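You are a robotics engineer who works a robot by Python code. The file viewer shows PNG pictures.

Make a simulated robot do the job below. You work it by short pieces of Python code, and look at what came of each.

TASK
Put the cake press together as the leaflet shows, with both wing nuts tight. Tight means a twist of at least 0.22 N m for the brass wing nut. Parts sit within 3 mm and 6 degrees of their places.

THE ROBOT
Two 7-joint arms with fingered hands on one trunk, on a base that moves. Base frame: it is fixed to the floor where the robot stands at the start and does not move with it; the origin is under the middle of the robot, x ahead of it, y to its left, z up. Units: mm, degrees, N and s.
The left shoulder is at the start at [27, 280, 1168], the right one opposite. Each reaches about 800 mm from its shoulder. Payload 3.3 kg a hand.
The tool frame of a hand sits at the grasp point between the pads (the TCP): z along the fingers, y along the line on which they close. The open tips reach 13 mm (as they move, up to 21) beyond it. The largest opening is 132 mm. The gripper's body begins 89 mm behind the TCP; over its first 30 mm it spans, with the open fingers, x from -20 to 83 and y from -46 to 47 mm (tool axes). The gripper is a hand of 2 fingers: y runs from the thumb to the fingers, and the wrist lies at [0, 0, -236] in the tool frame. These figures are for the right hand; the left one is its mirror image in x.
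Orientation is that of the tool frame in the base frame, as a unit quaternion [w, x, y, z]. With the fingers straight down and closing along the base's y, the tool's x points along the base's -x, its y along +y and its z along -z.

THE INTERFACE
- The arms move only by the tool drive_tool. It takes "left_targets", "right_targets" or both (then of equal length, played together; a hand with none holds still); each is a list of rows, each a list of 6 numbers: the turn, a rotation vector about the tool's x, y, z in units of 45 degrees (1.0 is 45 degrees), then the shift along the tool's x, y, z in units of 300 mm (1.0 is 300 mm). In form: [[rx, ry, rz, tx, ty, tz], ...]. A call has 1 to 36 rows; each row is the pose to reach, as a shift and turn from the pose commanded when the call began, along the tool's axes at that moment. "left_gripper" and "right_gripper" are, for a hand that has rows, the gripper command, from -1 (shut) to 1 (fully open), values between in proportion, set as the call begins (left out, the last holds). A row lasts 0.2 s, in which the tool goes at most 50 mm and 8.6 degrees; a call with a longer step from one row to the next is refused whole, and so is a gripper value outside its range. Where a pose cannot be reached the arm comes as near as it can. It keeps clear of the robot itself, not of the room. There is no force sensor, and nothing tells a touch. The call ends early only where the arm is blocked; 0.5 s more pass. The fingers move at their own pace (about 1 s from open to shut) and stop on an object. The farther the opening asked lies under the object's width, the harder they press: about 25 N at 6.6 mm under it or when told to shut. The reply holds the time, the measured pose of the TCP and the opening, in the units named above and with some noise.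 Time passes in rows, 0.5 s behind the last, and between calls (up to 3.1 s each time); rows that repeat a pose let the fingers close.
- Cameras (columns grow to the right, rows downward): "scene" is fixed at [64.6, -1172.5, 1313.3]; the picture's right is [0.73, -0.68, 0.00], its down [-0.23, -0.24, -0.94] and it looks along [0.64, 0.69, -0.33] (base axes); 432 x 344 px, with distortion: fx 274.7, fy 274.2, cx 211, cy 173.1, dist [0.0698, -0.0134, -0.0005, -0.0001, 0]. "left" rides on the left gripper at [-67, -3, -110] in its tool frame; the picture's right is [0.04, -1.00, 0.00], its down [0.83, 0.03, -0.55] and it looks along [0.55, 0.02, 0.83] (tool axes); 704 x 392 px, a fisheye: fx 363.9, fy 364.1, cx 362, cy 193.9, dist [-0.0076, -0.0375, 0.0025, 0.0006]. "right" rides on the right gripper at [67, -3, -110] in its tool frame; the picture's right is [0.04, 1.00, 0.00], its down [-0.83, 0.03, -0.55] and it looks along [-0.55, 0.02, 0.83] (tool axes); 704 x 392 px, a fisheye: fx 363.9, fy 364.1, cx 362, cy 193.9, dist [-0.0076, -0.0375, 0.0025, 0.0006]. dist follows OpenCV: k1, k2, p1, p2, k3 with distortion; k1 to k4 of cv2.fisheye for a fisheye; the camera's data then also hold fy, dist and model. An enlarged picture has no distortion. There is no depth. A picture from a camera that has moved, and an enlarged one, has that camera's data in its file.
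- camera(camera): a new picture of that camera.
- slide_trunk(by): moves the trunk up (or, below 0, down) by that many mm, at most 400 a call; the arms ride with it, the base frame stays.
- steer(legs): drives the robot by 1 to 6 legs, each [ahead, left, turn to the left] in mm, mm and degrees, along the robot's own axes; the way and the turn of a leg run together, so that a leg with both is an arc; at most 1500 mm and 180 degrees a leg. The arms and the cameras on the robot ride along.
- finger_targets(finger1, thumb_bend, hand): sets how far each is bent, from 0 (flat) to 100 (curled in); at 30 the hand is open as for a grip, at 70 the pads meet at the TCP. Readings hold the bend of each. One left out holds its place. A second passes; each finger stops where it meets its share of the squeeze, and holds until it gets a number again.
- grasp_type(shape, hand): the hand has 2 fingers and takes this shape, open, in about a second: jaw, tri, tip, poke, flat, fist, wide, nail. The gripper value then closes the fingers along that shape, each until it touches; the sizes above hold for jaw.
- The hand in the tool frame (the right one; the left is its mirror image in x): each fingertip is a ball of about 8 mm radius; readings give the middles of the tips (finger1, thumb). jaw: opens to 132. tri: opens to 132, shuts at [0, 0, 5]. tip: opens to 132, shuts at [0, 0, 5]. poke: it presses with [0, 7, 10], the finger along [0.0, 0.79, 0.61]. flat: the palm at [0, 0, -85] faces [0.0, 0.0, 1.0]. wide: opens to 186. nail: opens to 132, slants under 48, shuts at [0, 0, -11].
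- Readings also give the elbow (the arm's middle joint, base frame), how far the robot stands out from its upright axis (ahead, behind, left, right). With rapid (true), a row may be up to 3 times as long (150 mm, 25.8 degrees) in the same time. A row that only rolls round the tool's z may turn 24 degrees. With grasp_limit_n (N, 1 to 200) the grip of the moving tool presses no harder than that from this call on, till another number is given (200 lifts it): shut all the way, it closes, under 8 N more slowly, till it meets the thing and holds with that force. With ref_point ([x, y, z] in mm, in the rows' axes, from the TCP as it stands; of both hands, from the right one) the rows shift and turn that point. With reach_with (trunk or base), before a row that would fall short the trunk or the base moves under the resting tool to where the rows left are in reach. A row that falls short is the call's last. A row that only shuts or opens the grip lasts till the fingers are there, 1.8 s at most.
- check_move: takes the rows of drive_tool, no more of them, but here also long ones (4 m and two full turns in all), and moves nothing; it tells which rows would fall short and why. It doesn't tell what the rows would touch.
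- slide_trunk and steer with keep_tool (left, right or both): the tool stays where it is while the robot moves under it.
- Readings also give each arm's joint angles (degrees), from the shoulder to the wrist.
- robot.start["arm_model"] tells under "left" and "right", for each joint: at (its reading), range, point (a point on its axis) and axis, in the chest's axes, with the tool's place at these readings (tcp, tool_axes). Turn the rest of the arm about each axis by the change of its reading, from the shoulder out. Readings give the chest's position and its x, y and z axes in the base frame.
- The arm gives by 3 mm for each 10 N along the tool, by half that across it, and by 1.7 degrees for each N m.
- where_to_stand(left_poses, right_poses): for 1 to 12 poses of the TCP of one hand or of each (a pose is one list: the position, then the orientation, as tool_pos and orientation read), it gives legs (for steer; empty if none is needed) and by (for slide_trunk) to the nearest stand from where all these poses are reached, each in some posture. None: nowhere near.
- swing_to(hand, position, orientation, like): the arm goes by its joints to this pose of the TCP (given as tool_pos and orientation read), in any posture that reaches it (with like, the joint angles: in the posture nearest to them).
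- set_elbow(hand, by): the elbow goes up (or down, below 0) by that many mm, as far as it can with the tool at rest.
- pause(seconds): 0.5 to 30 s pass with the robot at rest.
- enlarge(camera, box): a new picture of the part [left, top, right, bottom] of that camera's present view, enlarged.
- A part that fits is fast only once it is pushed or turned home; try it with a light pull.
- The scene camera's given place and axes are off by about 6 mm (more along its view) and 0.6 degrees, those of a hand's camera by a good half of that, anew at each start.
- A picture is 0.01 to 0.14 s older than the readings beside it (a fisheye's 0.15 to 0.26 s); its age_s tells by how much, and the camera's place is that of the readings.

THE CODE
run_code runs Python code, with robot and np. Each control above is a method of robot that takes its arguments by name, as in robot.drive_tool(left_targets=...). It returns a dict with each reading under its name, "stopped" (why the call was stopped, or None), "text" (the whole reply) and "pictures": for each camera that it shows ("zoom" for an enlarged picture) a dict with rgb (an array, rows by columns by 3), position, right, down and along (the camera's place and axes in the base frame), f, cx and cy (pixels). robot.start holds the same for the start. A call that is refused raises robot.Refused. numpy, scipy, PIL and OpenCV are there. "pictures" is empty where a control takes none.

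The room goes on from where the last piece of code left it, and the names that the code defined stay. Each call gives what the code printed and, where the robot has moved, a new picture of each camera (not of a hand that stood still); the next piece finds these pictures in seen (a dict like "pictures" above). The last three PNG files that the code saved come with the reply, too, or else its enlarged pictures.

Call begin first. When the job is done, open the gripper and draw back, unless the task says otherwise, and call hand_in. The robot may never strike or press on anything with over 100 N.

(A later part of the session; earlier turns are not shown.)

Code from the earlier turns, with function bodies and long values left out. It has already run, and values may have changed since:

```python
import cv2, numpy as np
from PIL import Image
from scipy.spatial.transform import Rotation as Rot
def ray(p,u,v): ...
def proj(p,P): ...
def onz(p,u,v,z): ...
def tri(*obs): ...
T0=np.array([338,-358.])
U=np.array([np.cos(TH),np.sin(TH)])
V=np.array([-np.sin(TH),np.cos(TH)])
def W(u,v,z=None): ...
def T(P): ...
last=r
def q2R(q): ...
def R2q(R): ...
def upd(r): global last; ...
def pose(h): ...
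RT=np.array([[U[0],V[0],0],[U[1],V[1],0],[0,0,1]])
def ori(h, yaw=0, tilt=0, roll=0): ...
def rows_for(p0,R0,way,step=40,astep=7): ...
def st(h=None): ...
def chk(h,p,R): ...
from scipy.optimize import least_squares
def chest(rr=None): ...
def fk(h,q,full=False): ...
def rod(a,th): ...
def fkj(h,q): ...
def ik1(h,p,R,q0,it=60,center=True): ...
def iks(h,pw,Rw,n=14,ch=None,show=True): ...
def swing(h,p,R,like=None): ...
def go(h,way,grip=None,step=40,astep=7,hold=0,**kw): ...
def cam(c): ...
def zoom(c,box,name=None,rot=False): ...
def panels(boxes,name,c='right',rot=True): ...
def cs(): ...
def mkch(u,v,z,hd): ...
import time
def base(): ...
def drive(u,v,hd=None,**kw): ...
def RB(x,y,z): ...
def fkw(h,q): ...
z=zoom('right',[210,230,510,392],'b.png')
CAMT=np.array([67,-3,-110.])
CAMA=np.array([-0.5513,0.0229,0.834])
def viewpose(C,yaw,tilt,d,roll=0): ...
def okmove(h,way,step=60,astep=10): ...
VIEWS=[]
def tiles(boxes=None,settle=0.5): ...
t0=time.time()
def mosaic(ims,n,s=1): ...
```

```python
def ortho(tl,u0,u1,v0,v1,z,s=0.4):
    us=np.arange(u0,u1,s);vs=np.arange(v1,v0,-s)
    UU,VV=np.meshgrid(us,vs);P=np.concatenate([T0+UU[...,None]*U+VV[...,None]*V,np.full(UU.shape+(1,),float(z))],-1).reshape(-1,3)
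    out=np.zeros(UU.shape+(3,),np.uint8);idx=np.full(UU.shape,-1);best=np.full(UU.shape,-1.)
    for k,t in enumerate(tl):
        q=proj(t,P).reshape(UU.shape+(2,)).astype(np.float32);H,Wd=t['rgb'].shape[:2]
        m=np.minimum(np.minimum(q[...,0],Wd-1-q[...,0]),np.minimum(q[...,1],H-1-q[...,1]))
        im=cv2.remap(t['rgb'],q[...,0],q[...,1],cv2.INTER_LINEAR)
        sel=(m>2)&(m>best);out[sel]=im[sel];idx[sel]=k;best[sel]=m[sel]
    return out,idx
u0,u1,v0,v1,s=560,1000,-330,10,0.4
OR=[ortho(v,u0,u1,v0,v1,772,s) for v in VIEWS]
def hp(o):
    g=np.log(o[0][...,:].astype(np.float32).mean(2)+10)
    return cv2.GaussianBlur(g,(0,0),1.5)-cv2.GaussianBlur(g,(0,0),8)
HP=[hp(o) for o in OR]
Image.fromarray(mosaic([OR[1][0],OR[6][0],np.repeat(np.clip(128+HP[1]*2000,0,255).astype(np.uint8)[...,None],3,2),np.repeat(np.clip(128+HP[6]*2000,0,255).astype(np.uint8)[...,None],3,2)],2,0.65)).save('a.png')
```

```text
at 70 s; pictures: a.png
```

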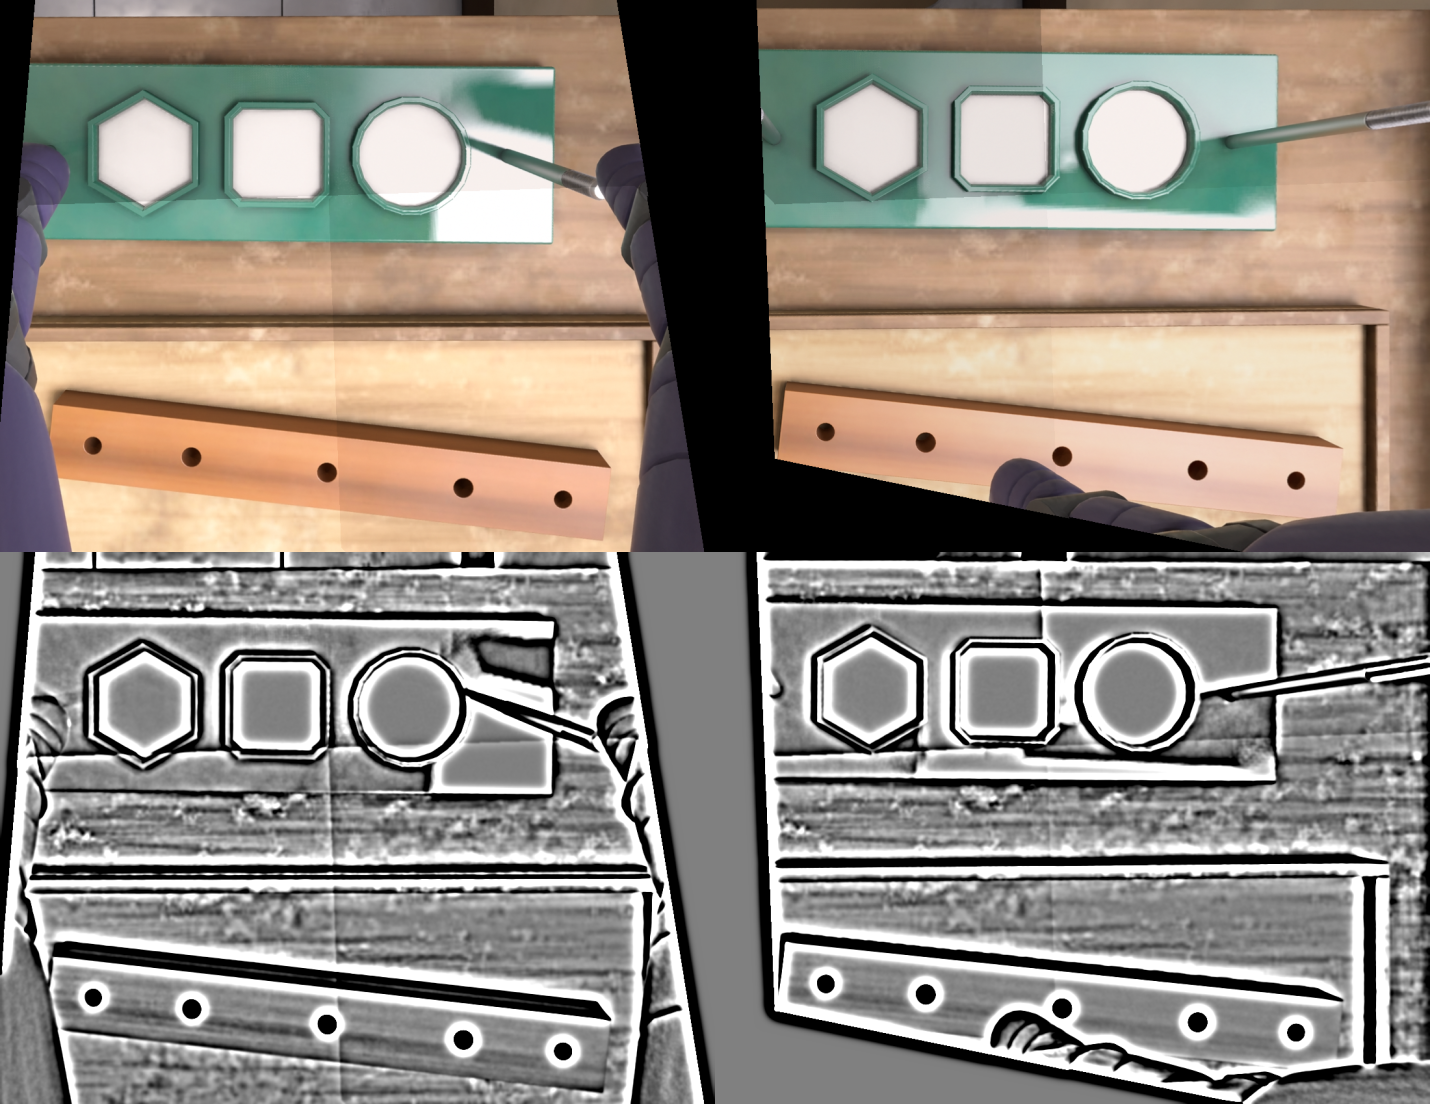

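```python
def hp(o):
    g=np.log(o[0].astype(np.float32).mean(2)+10)
    return np.clip(cv2.GaussianBlur(g,(0,0),1.2)-cv2.GaussianBlur(g,(0,0),4),-0.06,0.06)
HP=[hp(o) for o in OR]
cands=[(u,v) for u in range(590,960,14) for v in (-160,-174)]+[(u,v) for u in (925,940) for v in range(-145,-10,16)]+[(u,-17) for u in range(590,930,14)]+[(u,v) for u in range(640,930,16) for v in (-222,)]+[(u,-240) for u in range(780,930,16)]
def o2p(x,y): return W(u0+x*s,v1-y*s,772)
TR=[]
for (u,v) in cands:
    x=int((u-u0)/s);y=int((v1-v)/s);hx,hy=24,(14 if v==-17 else 17)
    ref=1
    if (OR[ref][1][y-hy:y+hy+1,x-hx:x+hx+1]<0).any(): continue
    tp=HP[ref][y-hy:y+hy+1,x-hx:x+hx+1];obs=[]
    for k in range(len(VIEWS)):
        m=36;ya,xa=max(0,y-hy-m),max(0,x-hx-m)
        win=HP[k][ya:y+hy+m+1,xa:x+hx+m+1]
        c=cv2.matchTemplate(win,tp,cv2.TM_CCOEFF_NORMED);_,mx,_,(i,j)=cv2.minMaxLoc(c)
        if mx<0.75 or i in(0,c.shape[1]-1) or j in(0,c.shape[0]-1): continue
        di=0.5*(c[j,i-1]-c[j,i+1])/(c[j,i-1]-2*c[j,i]+c[j,i+1]);dj=0.5*(c[j-1,i]-c[j+1,i])/(c[j-1,i]-2*c[j,i]+c[j+1,i])
        X,Y=xa+hx+i+di,ya+hy+j+dj
        if OR[k][1][int(Y),int(X)]<0: continue
        t=VIEWS[k][0];d=o2p(X,Y)-t['position'];c3=np.array([d@t['right'],d@t['down'],d@t['along']])
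        obs.append((k,c3[:2]/c3[2]))
    if len(obs)>=4: TR.append((W(u,v,772),obs))
print(len(TR),np.bincount([k for _,o in TR for k,_ in o]))
def camR(t):
    M=np.stack([t['right'],t['down'],t['along']],1);a,_,b=np.linalg.svd(M);return a@b
RC=np.array([camR(v[0]) for v in VIEWS]);PC=np.array([v[0]['position'] for v in VIEWS])
oi=np.array([i for i,(p,o) in enumerate(TR) for _ in o]);ok_=np.array([k for p,o in TR for k,_ in o]);oxy=np.array([xy for p,o in TR for _,xy in o]);nv=len(VIEWS)
def res(x,sp=0.4,sa=0.1):
    dr,dt=x[:3],x[3:6];pv=x[7:7+6*nv].reshape(nv,6);P=x[7+6*nv:].reshape(-1,3)
    Rk=RC@Rot.from_rotvec(np.radians(pv[:,:3])).as_matrix()@Rot.from_rotvec(np.radians(dr)).as_matrix()
    pk=PC+RC@dt+pv[:,3:]
    c=np.einsum('nij,ni->nj',Rk[ok_],P[oi]-pk[ok_])
    e=(c[:,:2]/c[:,2:]*(1+x[6]/100)-oxy)*1200/0.4
    e=e/np.sqrt(np.sqrt(1+(e**2).sum(1,keepdims=True)/4))
    return np.concatenate([e.ravel(),pv[:,:3].ravel()/sa,pv[:,3:].ravel()/sp,dr/0.6,dt/4,[x[6]/0.5]])
x0=np.concatenate([np.zeros(7+6*nv),np.array([p for p,_ in TR]).ravel()])
sol=least_squares(res,x0,method='lm');x=sol.x
cov=np.linalg.inv(sol.jac.T@sol.jac)
print('dr',x[:3],'dt',x[3:6],'f%',x[6],'sd',np.sqrt(np.diag(cov))[:7]);print(x[7:7+6*nv].reshape(nv,6))
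e=res(x)[:2*len(oi)];print('rms',e.std()*0.4,np.median(np.abs(e))*0.4)
PP=T(x[7+6*nv:].reshape(-1,3));tb=PP[PP[:,1]>-200];print('table z',np.median(tb[:,2]),tb[:,2].std(),np.linalg.lstsq(np.c_[tb[:,0]-750,tb[:,1]+100,np.ones(len(tb))],tb[:,2],rcond=None)[0]*[1000,1000,1]);print('tray',np.median(PP[PP[:,1]<-200][:,2]))
```

```text
109 [ 97 109  85  97  97  91 101  61  59  99]
dr [-0.58 -0.44  0.1 ] dt [ 0.15 -3.84  3.18] f% 0.2123045440567137 sd [0.03 0.06 0.11 0.3  0.35 2.66 0.06]
[[ 0.01  0.01  0.    0.93 -0.05 -0.68]
 [-0.08 -0.12 -0.01 -0.61 -0.3  -0.31]
 [-0.01 -0.01 -0.03  0.51 -0.39 -0.72]
 [ 0.02 -0.05  0.07  0.8   0.41  0.47]
 [ 0.03  0.03 -0.06 -0.95  0.14  0.97]
 [-0.01  0.05 -0.03  0.12 -0.09  0.04]
 [-0.05  0.04 -0.02 -0.2  -0.31 -0.18]
 [-0.09  0.07  0.   -0.2   0.16  0.53]
 [ 0.16 -0.02  0.02 -0.39  0.55 -0.83]
 [-0.   -0.02  0.06  0.   -0.12  0.73]]
rms 0.4435743928957481 0.11723822063776464
table z 781.2905762416344 0.133484267332677 [ -0.91  -0.62 781.32]
tray 791.3237198398837
at 70 s; pictures: none, as the robot has not moved
```

```python
CAL=dict(dr=x[:3].copy(),dt=x[3:6].copy(),f=x[6])
go('right',(W(760,-70,1020),ori('right',20)))
drive(670,330,0);cs();st('right')
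z=zoom('right',[190,0,530,340],'a.png')
```

```text
off by [ 0.18  2.99 -1.9 ] ang 0.3 []
chest T [ 669.61  324.06 1305.9 ] x [ 1.    0.01 -0.01] travel [-588.0, 173.0] out [280.0, 312.0, 589.0, 653.0] base [665.07 328.2 ] 0.6999999999999993
right T [ 785.3  -287.45 1019.9 ] z-axis [ 0.    0.01 -1.  ] y-axis [0.94 0.34 0.  ] w 131.5 j [32.7, 124.9, -67.6, 113.1, -51.9, 16.2, 70.8] elb [ 624.51 -208.91 1436.6 ]
at 75 s; pictures: scene, right, left, a.png
```

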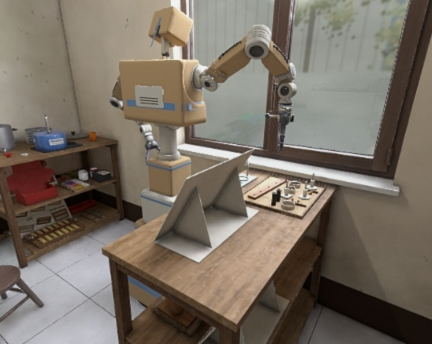

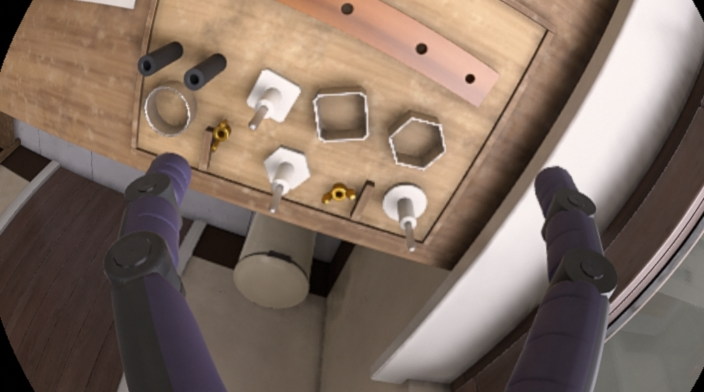

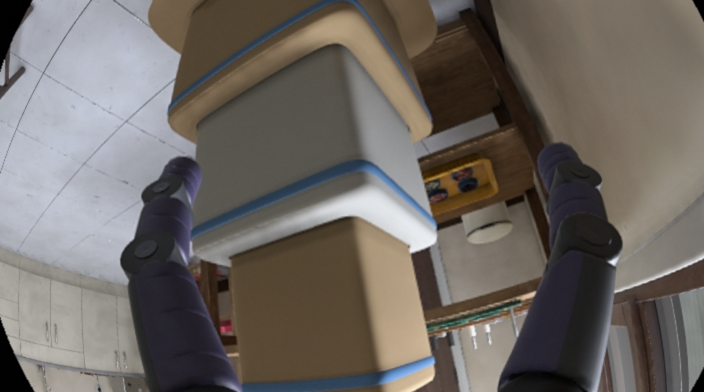

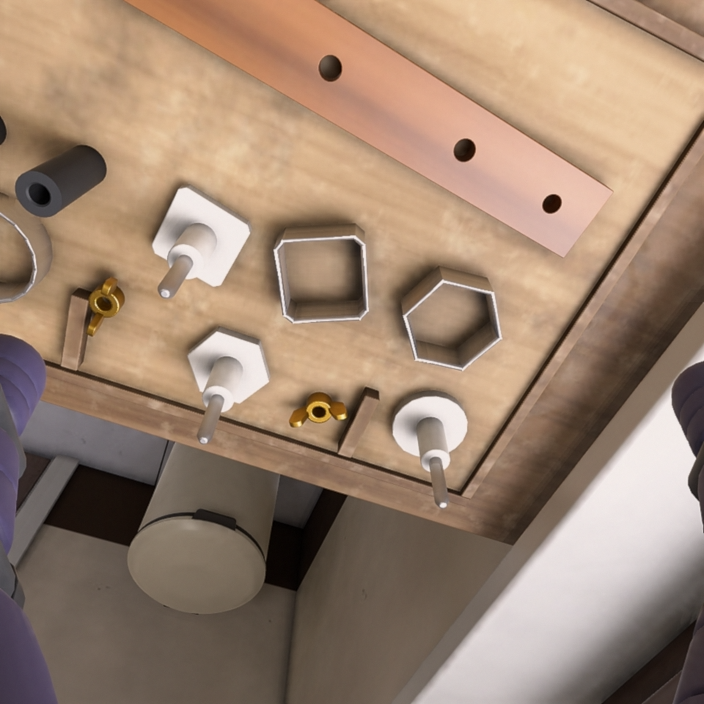

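```python
def handpts(p,R,w=132):
    h=w/2+20
    L=[[x,y,z] for x in(-22,22) for y in(-h,h) for z in(15,-40,-90)]+[[x,y,z] for x in(-25,90) for y in(-50,50) for z in(-85,-140)]+[[x,y,z] for x in(-55,55) for y in(-55,55) for z in(-170,-290)]
    return T(p+np.array(L)@R.T)
def clear(p,R,w=132):
    Q=handpts(p,R,w)
    def dbox(lo,hi): return np.linalg.norm(np.maximum(np.maximum(np.array(lo)-Q,Q-np.array(hi)),0),axis=1).min()
    leaf=min(dbox([100,-340,780],[562,-235,1060]),dbox([100,-235,780],[562,-180,990]),dbox([100,-180,780],[562,-110,900]))
    return dict(leaf=round(leaf),sill=round(dbox([980,-800,780],[1200,700,835])),win=round(1070-Q[:,0].max()))
plan=[((790,-350,790),0,0,330),((690,-380,790),0,-10,290),((690,-380,790),-50,-10,290),((790,-330,790),-75,-15,290),((860,-380,790),0,-10,290),((860,-380,790),70,-10,290),((800,-250,790),90,-20,300),((780,-280,790),170,-15,300),((780,-200,790),30,-25,380)]
for C,yaw,tilt,d in plan:
    p,R=viewpose(C,yaw,tilt,d);print(T(p),clear(p,R),okmove('right',(p,R))[1][:150])
```

```text
[ 785.44 -235.07  955.22] {'leaf': 137, 'sill': 151, 'win': 199} every row is in reach
[ 686.36 -311.43  935.98] {'leaf': 38, 'sill': 223, 'win': 298} every row is in reach
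[ 740.19 -333.14  935.98] {'leaf': 86, 'sill': 189, 'win': 241} every row is in reach
[ 842.75 -312.1   941.41] {'leaf': 176, 'sill': 133, 'win': 152} every row is in reach
[ 856.36 -311.43  935.98] {'leaf': 208, 'sill': 91, 'win': 128} every row is in reach
[ 794.32 -359.97  935.98] {'leaf': 152, 'sill': 161, 'win': 159} every row is in reach
[ 755.49 -253.87  955.4 ] {'leaf': 138, 'sill': 231, 'win': 164} every row is in reach
[ 773.61 -338.53  950.89] {'leaf': 123, 'sill': 152, 'win': 204} every row is in reach
[ 754.21 -166.74 1037.75] {'leaf': 113, 'sill': 231, 'win': 182} every row is in reach
at 75 s; pictures: scene
```

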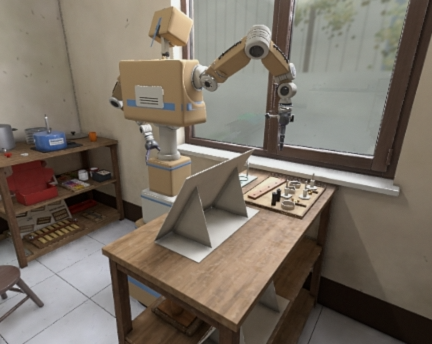

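```python
CMD={}
def resync(h='right'): CMD[h]=pose(h)
def go(h,way,grip=None,step=40,astep=7,hold=0,quiet=False,**kw):
    if isinstance(way,tuple): way=[way]
    p0,R0=CMD[h]
    rows=rows_for(p0,R0,way,step,astep)
    rows+= [rows[-1]]*hold
    assert len(rows)<=36,len(rows)
    a={h+'_targets':rows}
    if grip is not None: a[h+'_gripper']=float(grip)
    r=upd(robot.drive_tool(**a,**kw))
    CMD[h]=(np.array(way[-1][0],float),way[-1][1])
    p,R=pose(h);e=p-way[-1][0];ea=np.degrees(Rot.from_matrix(R@way[-1][1].T).as_rotvec())
    bad=[l for l in r['text'].split('\n') if 'short' in l or 'block' in l or 'out of reach' in l]
    if bad or r['stopped']: print('!!',bad);resync(h)
    if not quiet or np.linalg.norm(e)>3: print('at',T(p),'err',RT.T@e,'ang',RT.T@ea,'w',last[h+'_width'])
    return r
resync()
LOG=[]
for C,yaw,tilt,d in plan:
    p,R=viewpose(C,yaw,tilt,d)
    ok,t=okmove('right',(p,R))
    if not ok: print(yaw,t);continue
    go('right',(p,R));VIEWS.append(tiles());LOG.append((len(VIEWS)-1,CMD['right'],pose('right')));print('    ',last['right_joint angles'])
Image.fromarray(mosaic([mosaic([t['rgb'] for t in v],2,0.33) for v in VIEWS[10:]],3)).save('a.png')
```

```text
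at [ 787.64 -233.15  954.4 ] err [ 2.19  1.92 -0.82] ang [ 0.    0.   -0.14] w 131.5
     [36.0, 117.2, -77.0, 122.6, -46.9, 0.2, 98.9]
at [ 687.23 -310.16  933.7 ] err [ 0.87  1.27 -2.28] ang [ 0.12  0.08 -0.01] w 131.5
     [36.4, 117.5, -100.9, 93.8, -30.5, 28.2, 74.3]
at [ 741.03 -332.64  936.3 ] err [0.85 0.5  0.32] ang [-0.06 -0.33  0.03] w 131.5
     [51.0, 117.4, -101.9, 91.1, -36.1, 24.8, 121.6]
at [ 842.56 -310.46  940.  ] err [-0.18  1.63 -1.41] ang [-0.01  0.35 -0.4 ] w 131.5
     [59.1, 112.6, -95.2, 97.3, -41.0, 13.9, 154.8]
at [ 856.15 -309.06  935.8 ] err [-0.21  2.37 -0.18] ang [ 0.12  0.08 -0.01] w 131.5
     [40.2, 95.6, -66.5, 75.5, -68.3, 20.2, 73.1]
at [ 795.96 -358.01  936.3 ] err [1.64 1.96 0.32] ang [-0.04  0.25  0.18] w 131.5
     [32.5, 94.8, -61.4, 67.1, -74.8, 14.0, -5.2]
at [ 757.74 -253.07  953.4 ] err [ 2.25  0.8  -2.  ] ang [-0.33  0.08 -0.04] w 131.5
     [24.3, 103.3, -56.5, 108.2, -75.9, 5.6, 9.4]
at [ 774.11 -337.21  950.3 ] err [ 0.5   1.32 -0.59] ang [ 0.03  0.33 -0.08] w 131.5
     [13.7, 116.4, -69.7, 111.6, -36.0, -7.0, -73.4]
at [ 754.65 -164.19 1036.9 ] err [ 0.44  2.55 -0.85] ang [-0.08  0.12 -0.11] w 131.5
     [26.3, 122.7, -58.7, 120.1, -60.9, 35.5, 67.9]
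at 99 s; pictures: scene, right, a.png
```

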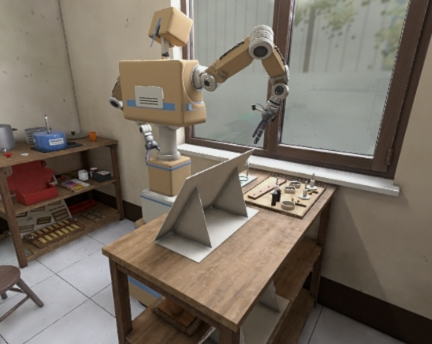

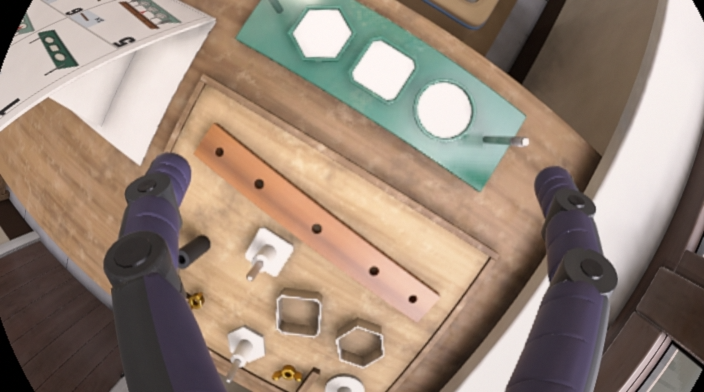

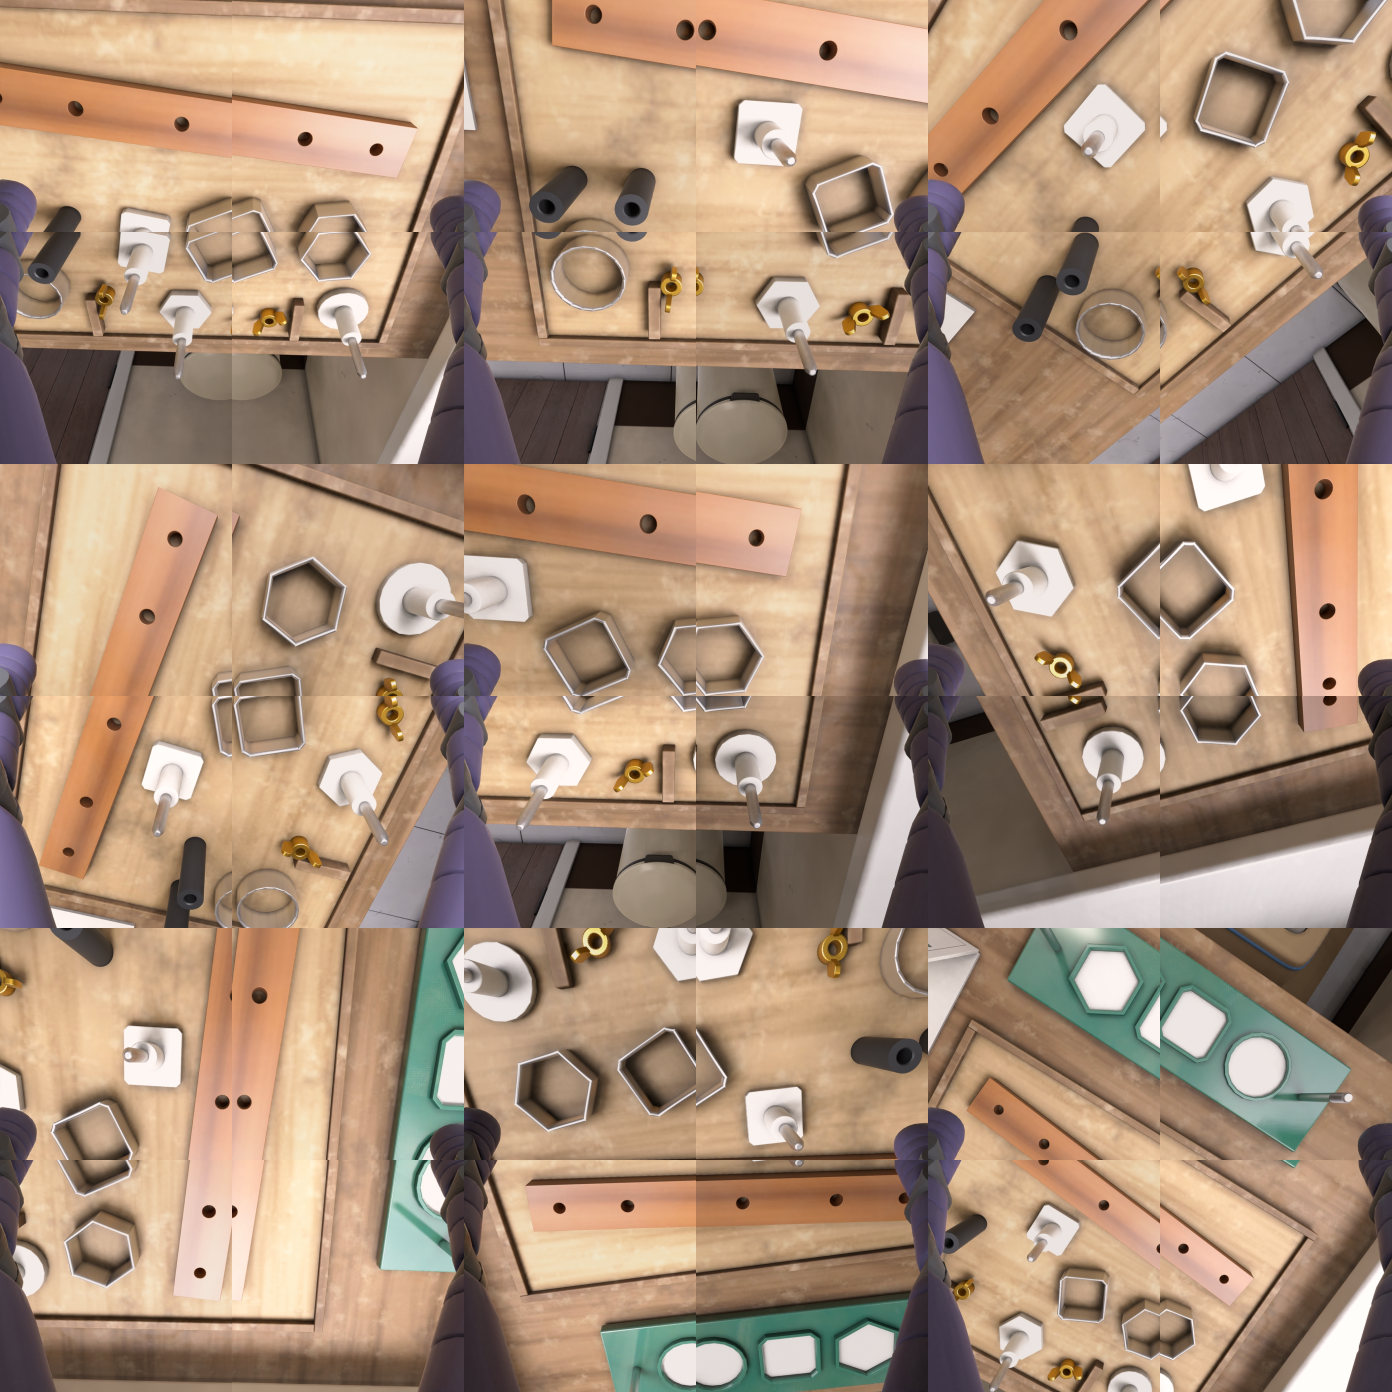

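```python
def cc(t,pv=None):
    R=camR(t);p=np.array(t['position'],float)
    pv=np.zeros(6) if pv is None else pv
    R2=R@Rot.from_rotvec(np.radians(pv[:3])).as_matrix()@Rot.from_rotvec(np.radians(CAL['dr'])).as_matrix()
    o=dict(t);o.update(position=p+R@CAL['dt']+pv[3:],right=R2[:,0],down=R2[:,1],along=R2[:,2],f=t['f']*(1+CAL['f']/100),nom=t)
    if 'fy' in t:o['fy']=t['fy']*(1+CAL['f']/100)
    return o
ZT,ZF=781.3,791.3
G=dict(u0=560,u1=1000,v0=-500,v1=10,s=0.4)
def gz(v): return np.where(v<-192,ZF,ZT)
def gridP():
    us=np.arange(G['u0'],G['u1'],G['s']);vs=np.arange(G['v1'],G['v0'],-G['s']);UU,VV=np.meshgrid(us,vs)
    return np.concatenate([T0+UU[...,None]*U+VV[...,None]*V,gz(VV)[...,None]],-1)
GP=gridP()
def gortho(tl):
    sh=GP.shape[:2];out=np.zeros(sh+(3,),np.uint8);best=np.full(sh,-1.)
    for t in tl:
        q=proj(t,GP.reshape(-1,3)).reshape(sh+(2,)).astype(np.float32);H,Wd=t['rgb'].shape[:2]
        m=np.minimum(np.minimum(q[...,0],Wd-1-q[...,0]),np.minimum(q[...,1],H-1-q[...,1]))
        m[((GP-t['position'])@t['along'])<20]=-5
        im=cv2.remap(t['rgb'],q[...,0],q[...,1],cv2.INTER_LINEAR)
        sel=(m>2)&(m>best);out[sel]=im[sel];best[sel]=m[sel]
    g=np.log(out.astype(np.float32).mean(2)+10)
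    d=cv2.GaussianBlur(g,(0,0),1.2)-cv2.GaussianBlur(g,(0,0),4)
    return out,best>2,np.clip(d,-0.06,0.06)
def g2p(X,Y):
    v=G['v1']-Y*G['s'];return W(G['u0']+X*G['s'],v,float(gz(v)))
HX=18
def match(tp,x,y,o,m=12,thr=0.8):
    if not o[1][y,x]: return None
    ya,xa=max(0,y-HX-m),max(0,x-HX-m);win=o[2][ya:y+HX+m+1,xa:x+HX+m+1]
    if min(win.shape)<2*HX+4: return None
    c=cv2.matchTemplate(win,tp,cv2.TM_CCOEFF_NORMED);_,mx,_,(i,j)=cv2.minMaxLoc(c)
    if mx<thr or i in(0,c.shape[1]-1) or j in(0,c.shape[0]-1): return None
    di=0.5*(c[j,i-1]-c[j,i+1])/(c[j,i-1]-2*c[j,i]+c[j,i+1]-1e-9);dj=0.5*(c[j-1,i]-c[j+1,i])/(c[j-1,i]-2*c[j,i]+c[j+1,i]-1e-9)
    return xa+HX+i+di,ya+HX+j+dj
def rawxy(t,P):
    d=P-t['position'];c3=np.array([d@t['right'],d@t['down'],d@t['along']]);return c3[:2]/c3[2]*(1+CAL['f']/100)
CV=[[cc(t) for t in v] for v in VIEWS];GO=[gortho(v) for v in CV]
TR=[]
for y in range(40,GP.shape[0]-30,30):
  for x in range(30,GP.shape[1]-30,30):
    u,v=G['u0']+x*.4,G['v1']-y*.4
    if (575<u<915 and -140<v<-20) or -208<v<-172 or v>-8 or v<-470: continue
    best=None
    for k,o in enumerate(GO):
        sl=np.s_[y-HX:y+HX+1,x-HX:x+HX+1]
        if not o[1][sl].all(): continue
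        tp=o[2][sl];rgb=o[0][sl].reshape(-1,3).astype(float)
        if np.abs(tp).max()>0.059 and (np.abs(tp)>0.059).mean()>0.01: continue
        mr=rgb.mean(0)
        if not(mr[0]>mr[1]>mr[2] and mr[0]-mr[2]>25) or (rgb[:,0]>253).mean()>0.3: continue
        d=np.linalg.norm(CV[k][0]['position']-g2p(x,y))
        if best is None or d<best[0]: best=(d,k,tp)
    if best is None: continue
    obs=[]
    for k,o in enumerate(GO):
        mm=match(best[2],x,y,o)
        if mm: obs.append((k,rawxy(CV[k][0],g2p(*mm))))
    if len(obs)>=4: TR.append((g2p(x,y),obs,best[2].copy(),(x,y)))
print(len(TR),np.bincount([k for t in TR for k,_ in t[1]]))
from scipy.sparse import lil_matrix
def BA():
    global RC,PC,oi,ok_,oxy,nv
    RC=np.array([camR(v[0]) for v in VIEWS]);PC=np.array([v[0]['position'] for v in VIEWS]);nv=len(VIEWS)
    oi=np.array([i for i,t in enumerate(TR) for _ in t[1]]);ok_=np.array([k for t in TR for k,_ in t[1]]);oxy=np.array([xy for t in TR for _,xy in t[1]])
    x=np.concatenate([CAL['dr'],CAL['dt'],[CAL['f']],np.zeros(6*nv),np.array([t[0] for t in TR]).ravel()])
    n=len(oi);N=len(x);f=lambda x:res(x,0.7,0.12)
    for it in range(12):
        r0=f(x);J=np.zeros((len(r0),N))
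        for j in range(7+6*nv):
            d=np.zeros(N);d[j]=1e-4;J[:,j]=(f(x+d)-r0)/1e-4
        for a in range(3):
            d=np.zeros(N);d[7+6*nv+a::3]=1e-4;dd=((f(x+d)-r0)/1e-4)[:2*n]
            J[np.arange(2*n),7+6*nv+3*np.repeat(oi,2)+a]=dd
        H=J.T@J+np.eye(N)*1e-6;dx=-np.linalg.solve(H,J.T@r0);x=x+dx*(0.6 if it>2 else 1)
    return x,np.sqrt(np.diag(np.linalg.inv(H)))[:7],f(x)[:2*n]
x,sd,e=BA()
print('dr',x[:3],'dt',x[3:6],'f%',x[6],'sd',sd);PV=x[7:7+6*nv].reshape(nv,6);print(PV,PV.std(0));print('rms',e.std()*0.4,np.median(np.abs(e))*0.4)
PP=T(x[7+6*nv:].reshape(-1,3));tb=PP[PP[:,1]>-192];print('table z',np.percentile(tb[:,2],[10,50,90]),'tray',np.percentile(PP[PP[:,1]<-200][:,2],[10,50,90]))
```

```text
376 [192 146 192 152 179 178 149 131 113 143 166 121 126 172  83  83 233 198 267]
dr [-0.57 -0.39  0.01] dt [ 0.11 -3.63  4.65] f% 0.17545352310553666 sd [0.03 0.04 0.07 0.21 0.44 1.11 0.03]
[[ 0.   -0.01  0.02  0.98 -0.08 -0.81]
 [-0.07 -0.15 -0.02 -0.57 -0.1  -0.35]
 [ 0.01 -0.01 -0.02  0.1  -0.4  -0.75]
 [ 0.04 -0.08  0.06  0.5   0.62  0.44]
 [ 0.03  0.05 -0.04 -1.35 -0.12  0.73]
 [-0.01  0.04 -0.    0.37 -0.09  0.05]
 [-0.05  0.08 -0.02  0.06 -0.38 -0.2 ]
 [-0.09  0.03 -0.   -0.14  0.57  0.47]
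 [ 0.07 -0.03  0.01 -0.15  0.56 -1.  ]
 [ 0.02 -0.    0.05  0.21 -0.03  0.82]
 [ 0.02 -0.03  0.03  0.73  0.32  0.62]
 [ 0.02  0.01  0.09  0.38 -0.21 -0.94]
 [ 0.06 -0.02 -0.08  0.04  0.45  0.05]
 [-0.05 -0.11 -0.01  0.45 -0.13  0.36]
 [ 0.03  0.15  0.03 -0.41  0.12 -0.55]
 [-0.01  0.12 -0.01  0.02  0.09  1.35]
 [-0.03 -0.04 -0.05 -0.35 -0.23 -0.34]
 [-0.03 -0.01 -0.02  0.4  -0.47  0.12]
 [ 0.02 -0.02 -0.02 -0.12  0.53  0.22]] [0.04 0.07 0.04 0.51 0.35 0.64]
rms 0.35033168529755304 0.11980080324853148
table z [781.82 781.89 782.  ] tray [791.77 791.9  792.3 ]
at 99 s; pictures: none, as the robot has not moved
```

```python
CAL=dict(dr=x[:3].copy(),dt=x[3:6].copy(),f=x[6]);MAP=[(P,t[2],t[3]) for P,t in zip(x[7+6*nv:].reshape(-1,3),TR)]
CV=[[cc(t,PV[k]) for t in v] for k,v in enumerate(VIEWS)]
for k,c,m in LOG: print(k,'true-cmd',RT.T@(m[0]+PV[k][3:]-c[0]))
def gridimg(tl,u0,u1,v0,v1,z,s=0.25,st=10):
    im=ortho(tl,u0,u1,v0,v1,z,s)[0].copy()
    for u in range(int(np.ceil(u0/st)*st),int(u1),st):
        X=int((u-u0)/s);cv2.line(im,(X,0),(X,8),(255,0,0),1)
        if u%(2*st)==0: cv2.putText(im,str(u),(X-14,22),0,0.4,(255,0,0),1)
    for v in range(int(np.ceil(v0/st)*st),int(v1),st):
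        Y=int((v1-v)/s);cv2.line(im,(0,Y),(8,Y),(255,0,0),1)
        if v%(2*st)==0: cv2.putText(im,str(v),(10,Y+4),0,0.4,(255,0,0),1)
    return im
Image.fromarray(np.vstack([gridimg(CV[k],575,925,-140,-15,794) for k in (1,8)])).save('a.png')
Image.fromarray(np.vstack([gridimg(CV[k],610,960,-480,-310,815) for k in (11,14)])).save('b.png')
```

```text
10 true-cmd [ 3.15  1.94 -0.1 ]
11 true-cmd [ 1.24  1.18 -3.13]
12 true-cmd [0.96 0.83 0.37]
13 true-cmd [ 0.03  1.46 -0.94]
14 true-cmd [-0.58  2.58 -0.73]
15 true-cmd [1.84 2.31 1.56]
16 true-cmd [ 1.95  0.12 -2.64]
17 true-cmd [ 1.03  0.92 -0.36]
18 true-cmd [ 0.59  2.86 -0.64]
at 99 s; pictures: a.png, b.png
```

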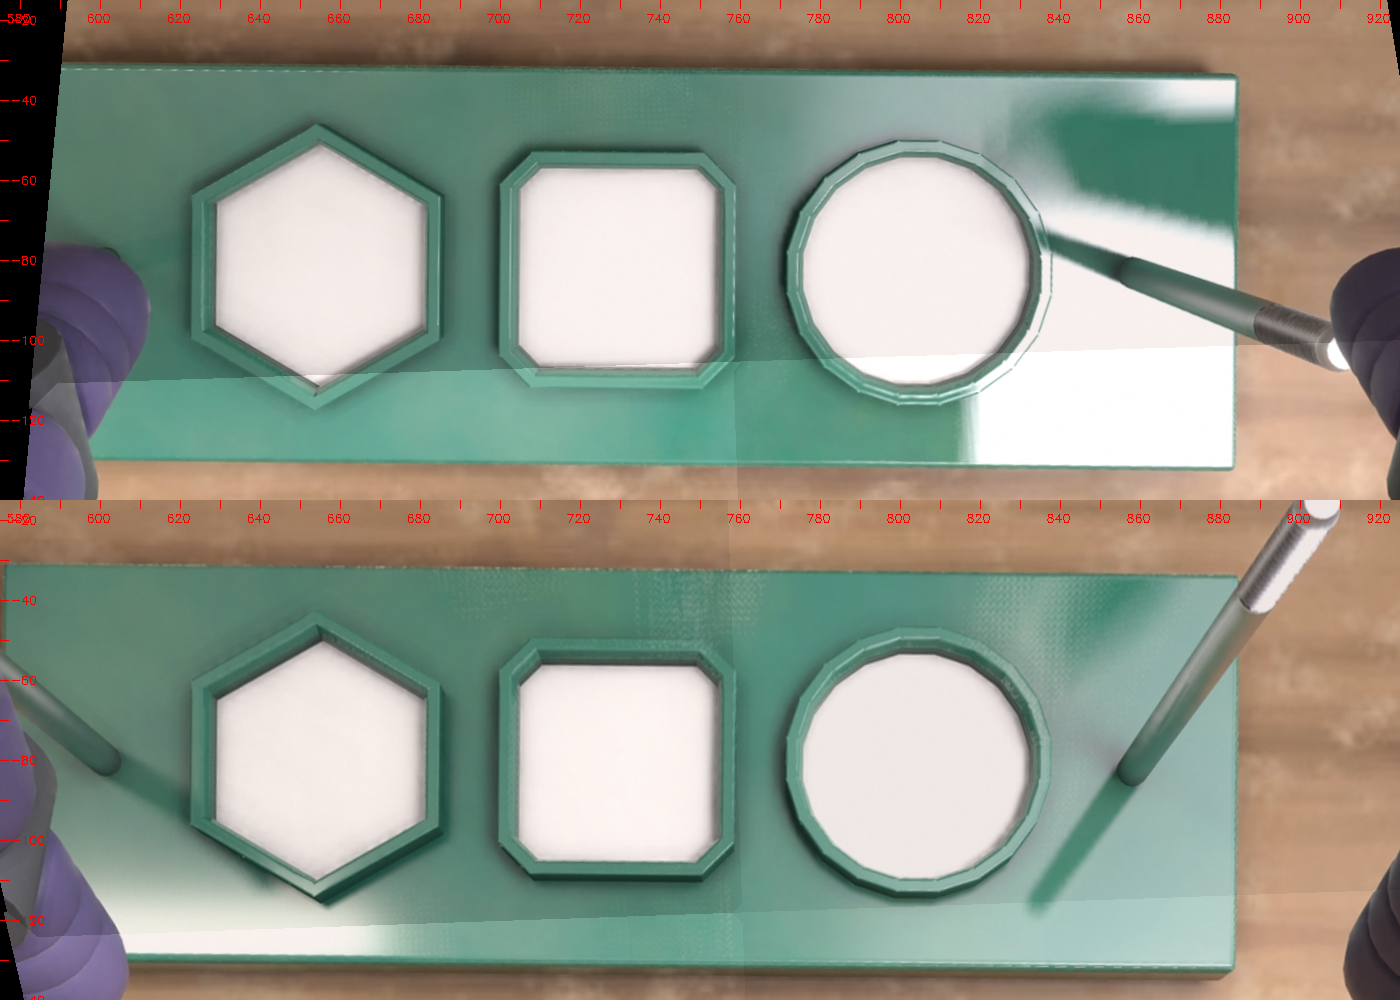

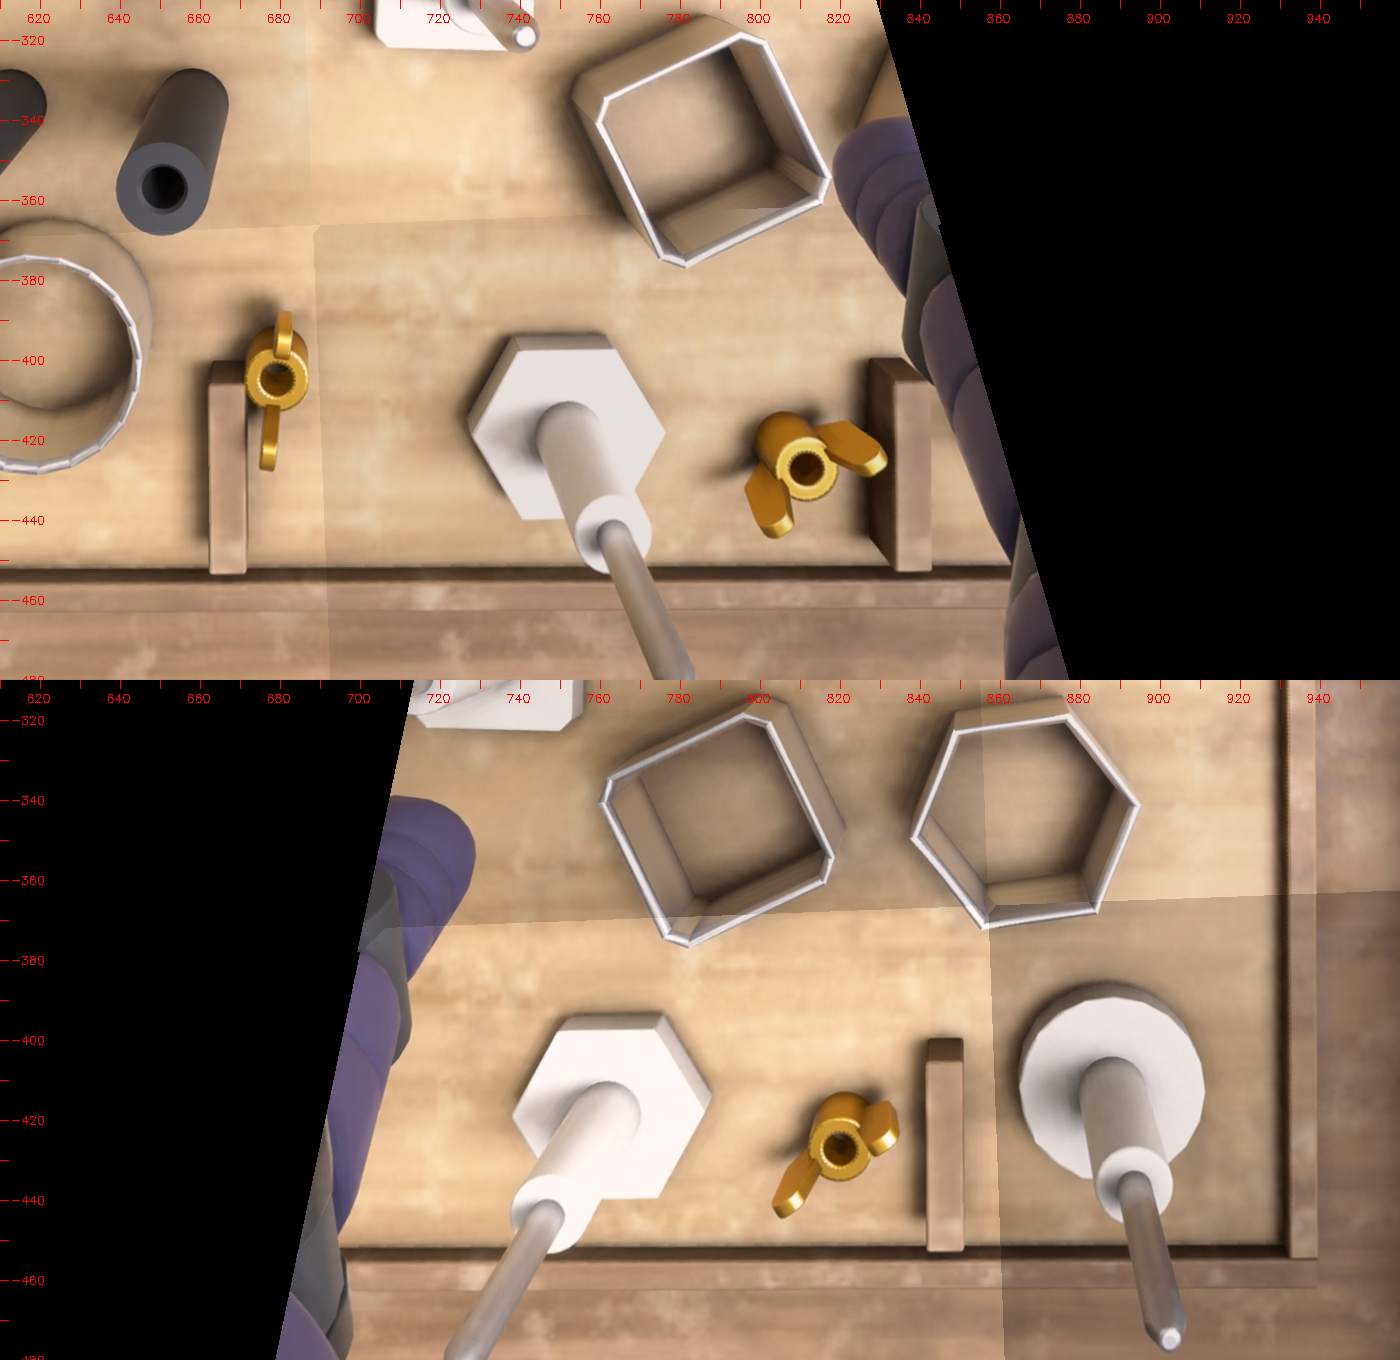

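```python
from scipy.ndimage import map_coordinates, gaussian_filter1d
def Wv(Q):
    Q=np.asarray(Q,float);return np.concatenate([T0+Q[...,:1]*U+Q[...,1:2]*V,Q[...,2:]],-1)
def poly_pts(Vx,z,n=8,lo=0.15,hi=0.85,skip=None):
    P=[];D=[];N=len(Vx)
    for i in range(N):
        if skip and skip(i): continue
        a,b=Vx[i],Vx[(i+1)%N]
        for s_ in np.linspace(lo,hi,n): P.append(list(a+(b-a)*s_)+[z]);D.append(list((b-a)/np.linalg.norm(b-a))+[0])
    return np.array(P),np.array(D)
def shape(kind,cu,cv,yaw,af,z,n=8):
    # CCW outline; yaw = direction of a flat's normal; af = across flats
    N={'hex':6,'sq':4,'rd':48}[kind];a=np.radians(yaw)+(np.arange(N)+.5)*2*np.pi/N
    Vx=np.c_[cu+np.cos(a)*af/2/np.cos(np.pi/N),cv+np.sin(a)*af/2/np.cos(np.pi/N)]
    return poly_pts(Vx,z,1,.5,.5) if kind=='rd' else poly_pts(Vx,z,n,0.2,0.8)
def gray(t):
    if 'g' not in t: t['g']=cv2.GaussianBlur(t['rgb'].astype(np.float32),(0,0),0.8)
    return t['g']
def findedge(t,P,D,kind,rng):
    # P,D world. normal points to the right of travel (outward for CCW seen from above). kind: edge, in (brighter inside), out, ridge
    q=proj(t,P);d=proj(t,P+D*0.1)-q;d/=np.linalg.norm(d,axis=1)[:,None]+1e-12;n=np.c_[-d[:,1],d[:,0]]
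    sc=t['f']/((P-t['position'])@t['along']);m=max(3,int(np.ceil(rng*np.median(np.abs(sc)))))
    ss=np.arange(-m-3,m+3.01,0.5);X=q[:,None,:]+ss[None,:,None]*n[:,None,:];H,Wd=t['rgb'].shape[:2]
    ok=(X[...,0].min(1)>1)&(X[...,0].max(1)<Wd-2)&(X[...,1].min(1)>1)&(X[...,1].max(1)<H-2)&(sc>0)
    if not ok.any(): return ok,q,n,sc
    g=gray(t);pr=np.stack([map_coordinates(g[...,c],[X[...,1],X[...,0]],order=1,mode='nearest') for c in range(3)],-1)
    if kind=='ridge':
        w=max(1.5,0.6*np.median(sc)*2);s_=-gaussian_filter1d(pr[...,2],w,axis=1,order=2)*w*2
    else:
        dg=gaussian_filter1d(pr,1.5,axis=1,order=1)*2
        s_=np.linalg.norm(dg,axis=2)/1.7 if kind=='edge' else dg.mean(2)*(-1 if kind=='in' else 1)
    s_=s_[:,6:-6];s2=ss[6:-6];i=s_.argmax(1);ar=np.arange(len(i));ok&=(i>0)&(i<s_.shape[1]-1)&(s_[ar,i]>2.0)
    i=np.clip(i,1,s_.shape[1]-2);a,b,c=s_[ar,i-1],s_[ar,i],s_[ar,i+1]
    off=s2[i]+0.25*(a-c)/(a-2*b+c-1e-9)
    return ok,q+n*off[:,None],n,sc
def fit(model,x0,tl,rngs=(3,2,1,0.8),sig=None,vis=None,verbose=True):
    x=np.array(x0,float);x00=x.copy();sig=np.full(len(x),50.) if sig is None else np.array(sig,float)
    for rng in rngs:
        obs=[]
        for t in tl:
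            for j,(P,D,kind) in enumerate(model(x,t)):
                Pw=Wv(P);Dw=D@RT.T;ok,q,n,sc=findedge(t,Pw,Dw,kind,rng)
                if vis: ok&=vis(j,P,D,t)
                if ok.any(): obs.append((t,j,ok,q[ok],n[ok],sc[ok]))
        if not obs: print('no edges');return x
        def f(x):
            r=[];cache={}
            for t,j,ok,q,n,sc in obs:
                if id(t) not in cache: cache[id(t)]=model(x,t)
                r.append(((proj(t,Wv(cache[id(t)][j][0][ok]))-q)*n).sum(1)/sc)
            return np.concatenate(r+[(x-x00)/sig*0.2])
        so=least_squares(f,x,loss='cauchy',f_scale=max(0.15,rng/5),max_nfev=15,diff_step=None);x=so.x
    r=f(x)[:-len(x)]
    if verbose: print(np.round(x,2),'n',len(r),'med %.2f'%np.median(np.abs(r)),'inl %.2f'%(np.abs(r)<0.35).mean())
    return x
def far(j,P,D,t):
    out=np.c_[D[:,1],-D[:,0]];c=T(t['position']);return ((P[:,:2]-c[:2])*out).sum(1)>0
ALLP=[t for v in CV[:10] for t in v];ALLT=[t for v in CV[10:18] for t in v]
def rect(cu,cv,yaw,L,Wd,z,n=25):
    Rz=Rot.from_euler('z',yaw,degrees=True).as_matrix()[:2,:2]
    return poly_pts(np.array([[-1,-1],[1,-1],[1,1],[-1,1]])*[L/2,Wd/2]@Rz.T+[cu,cv],z,n,0.05,0.95)
pl=fit(lambda x,t:[rect(*x)+('edge',)],[729.7,-81.3,-0.55,309,98.5,794],ALLP,vis=far)
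SEAT={}
for k,u in (('hex',654.7),('sq',729.7),('rd',804.7)):
    SEAT[k]=fit(lambda x,t:[shape(k,*x)+('in',)],[u,-81.3-(u-729.7)*0.0096,-0.55,{'hex':52,'sq':50,'rd':56}[k],794.3],ALLP,vis=far,rngs=(2,1,0.7))
MOLD={}
MOLD['sq']=fit(lambda x,t:[shape('sq',*x)+('ridge',)],[788.5,-347.5,25,48,815],ALLT)
MOLD['hex']=fit(lambda x,t:[shape('hex',*x)+('ridge',)],[866.5,-345.5,38,49,815],ALLT)
MOLD['rd']=fit(lambda x,t:[shape('rd',*x)+('ridge',)],[618,-401,0,53,815],ALLT)
```

```text
[729.64 -81.79  -0.52 306.28  96.96 795.25] n 668 med 0.17 inl 0.73
[655.64 -80.93  -0.55  52.48 795.04] n 256 med 0.05 inl 1.00
[729.24 -81.64  -0.64  48.27 796.06] n 252 med 0.18 inl 0.65
[803.56 -82.34  -4.87  57.09 795.15] n 305 med 0.08 inl 1.00
[ 789.03 -347.88   25.56   46.19  813.24] n 321 med 0.07 inl 1.00
[ 866.68 -345.79   37.98   49.15  813.11] n 350 med 0.04 inl 1.00
[ 617.81 -401.6     0.71   53.22  813.13] n 191 med 0.13 inl 0.94
at 99 s; pictures: none, as the robot has not moved
```

```python
SEAT['sq']=fit(lambda x,t:[shape('sq',*x)+('in',)],[729.6,-81.65,-0.55,49.6,795.1],ALLP,vis=far,rngs=(1,0.7))
def trio(*obs):
    A=np.zeros((3,3));b=np.zeros(3)
    for k,u,v,z in obs:
        o=T(CV[k][0]['position']);d=np.array([u,v,z])-o;d/=np.linalg.norm(d);M=np.eye(3)-np.outer(d,d);A+=M;b+=M@o
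    return np.linalg.solve(A,b)
def px(X,Y,row): return 610+X/4,-310-(Y-680*row)/4,815
print('hexpl corner',trio((11,*px(665,433,0)),(14,*px(712,1097,1))),'collar',trio((11,*px(613,535,0)),(14,*px(552,1215,1))))
print('nut top',trio((11,*px(806,469,0)),(14,*px(839,1150,1))),'wing tip',trio((11,*px(776,528,0)),(14,*px(786,1205,1))))
Image.fromarray(np.vstack([gridimg(CV[k],580,930,-450,-280,800) for k in (12,13)])).save('a.png')
Image.fromarray(np.vstack([gridimg(CV[k],580,930,-330,-200,806) for k in (1,16)])).save('b.png')
```

```text
[729.63 -81.63  -0.55  49.43 795.1 ] n 198 med 0.04 inl 1.00
hexpl corner [ 782.82 -427.67  797.5 ] collar [ 756.67 -428.83  834.38]
nut top [ 818.05 -435.74  803.06] wing tip [ 805.75 -444.35  811.42]
at 99 s; pictures: a.png, b.png
```

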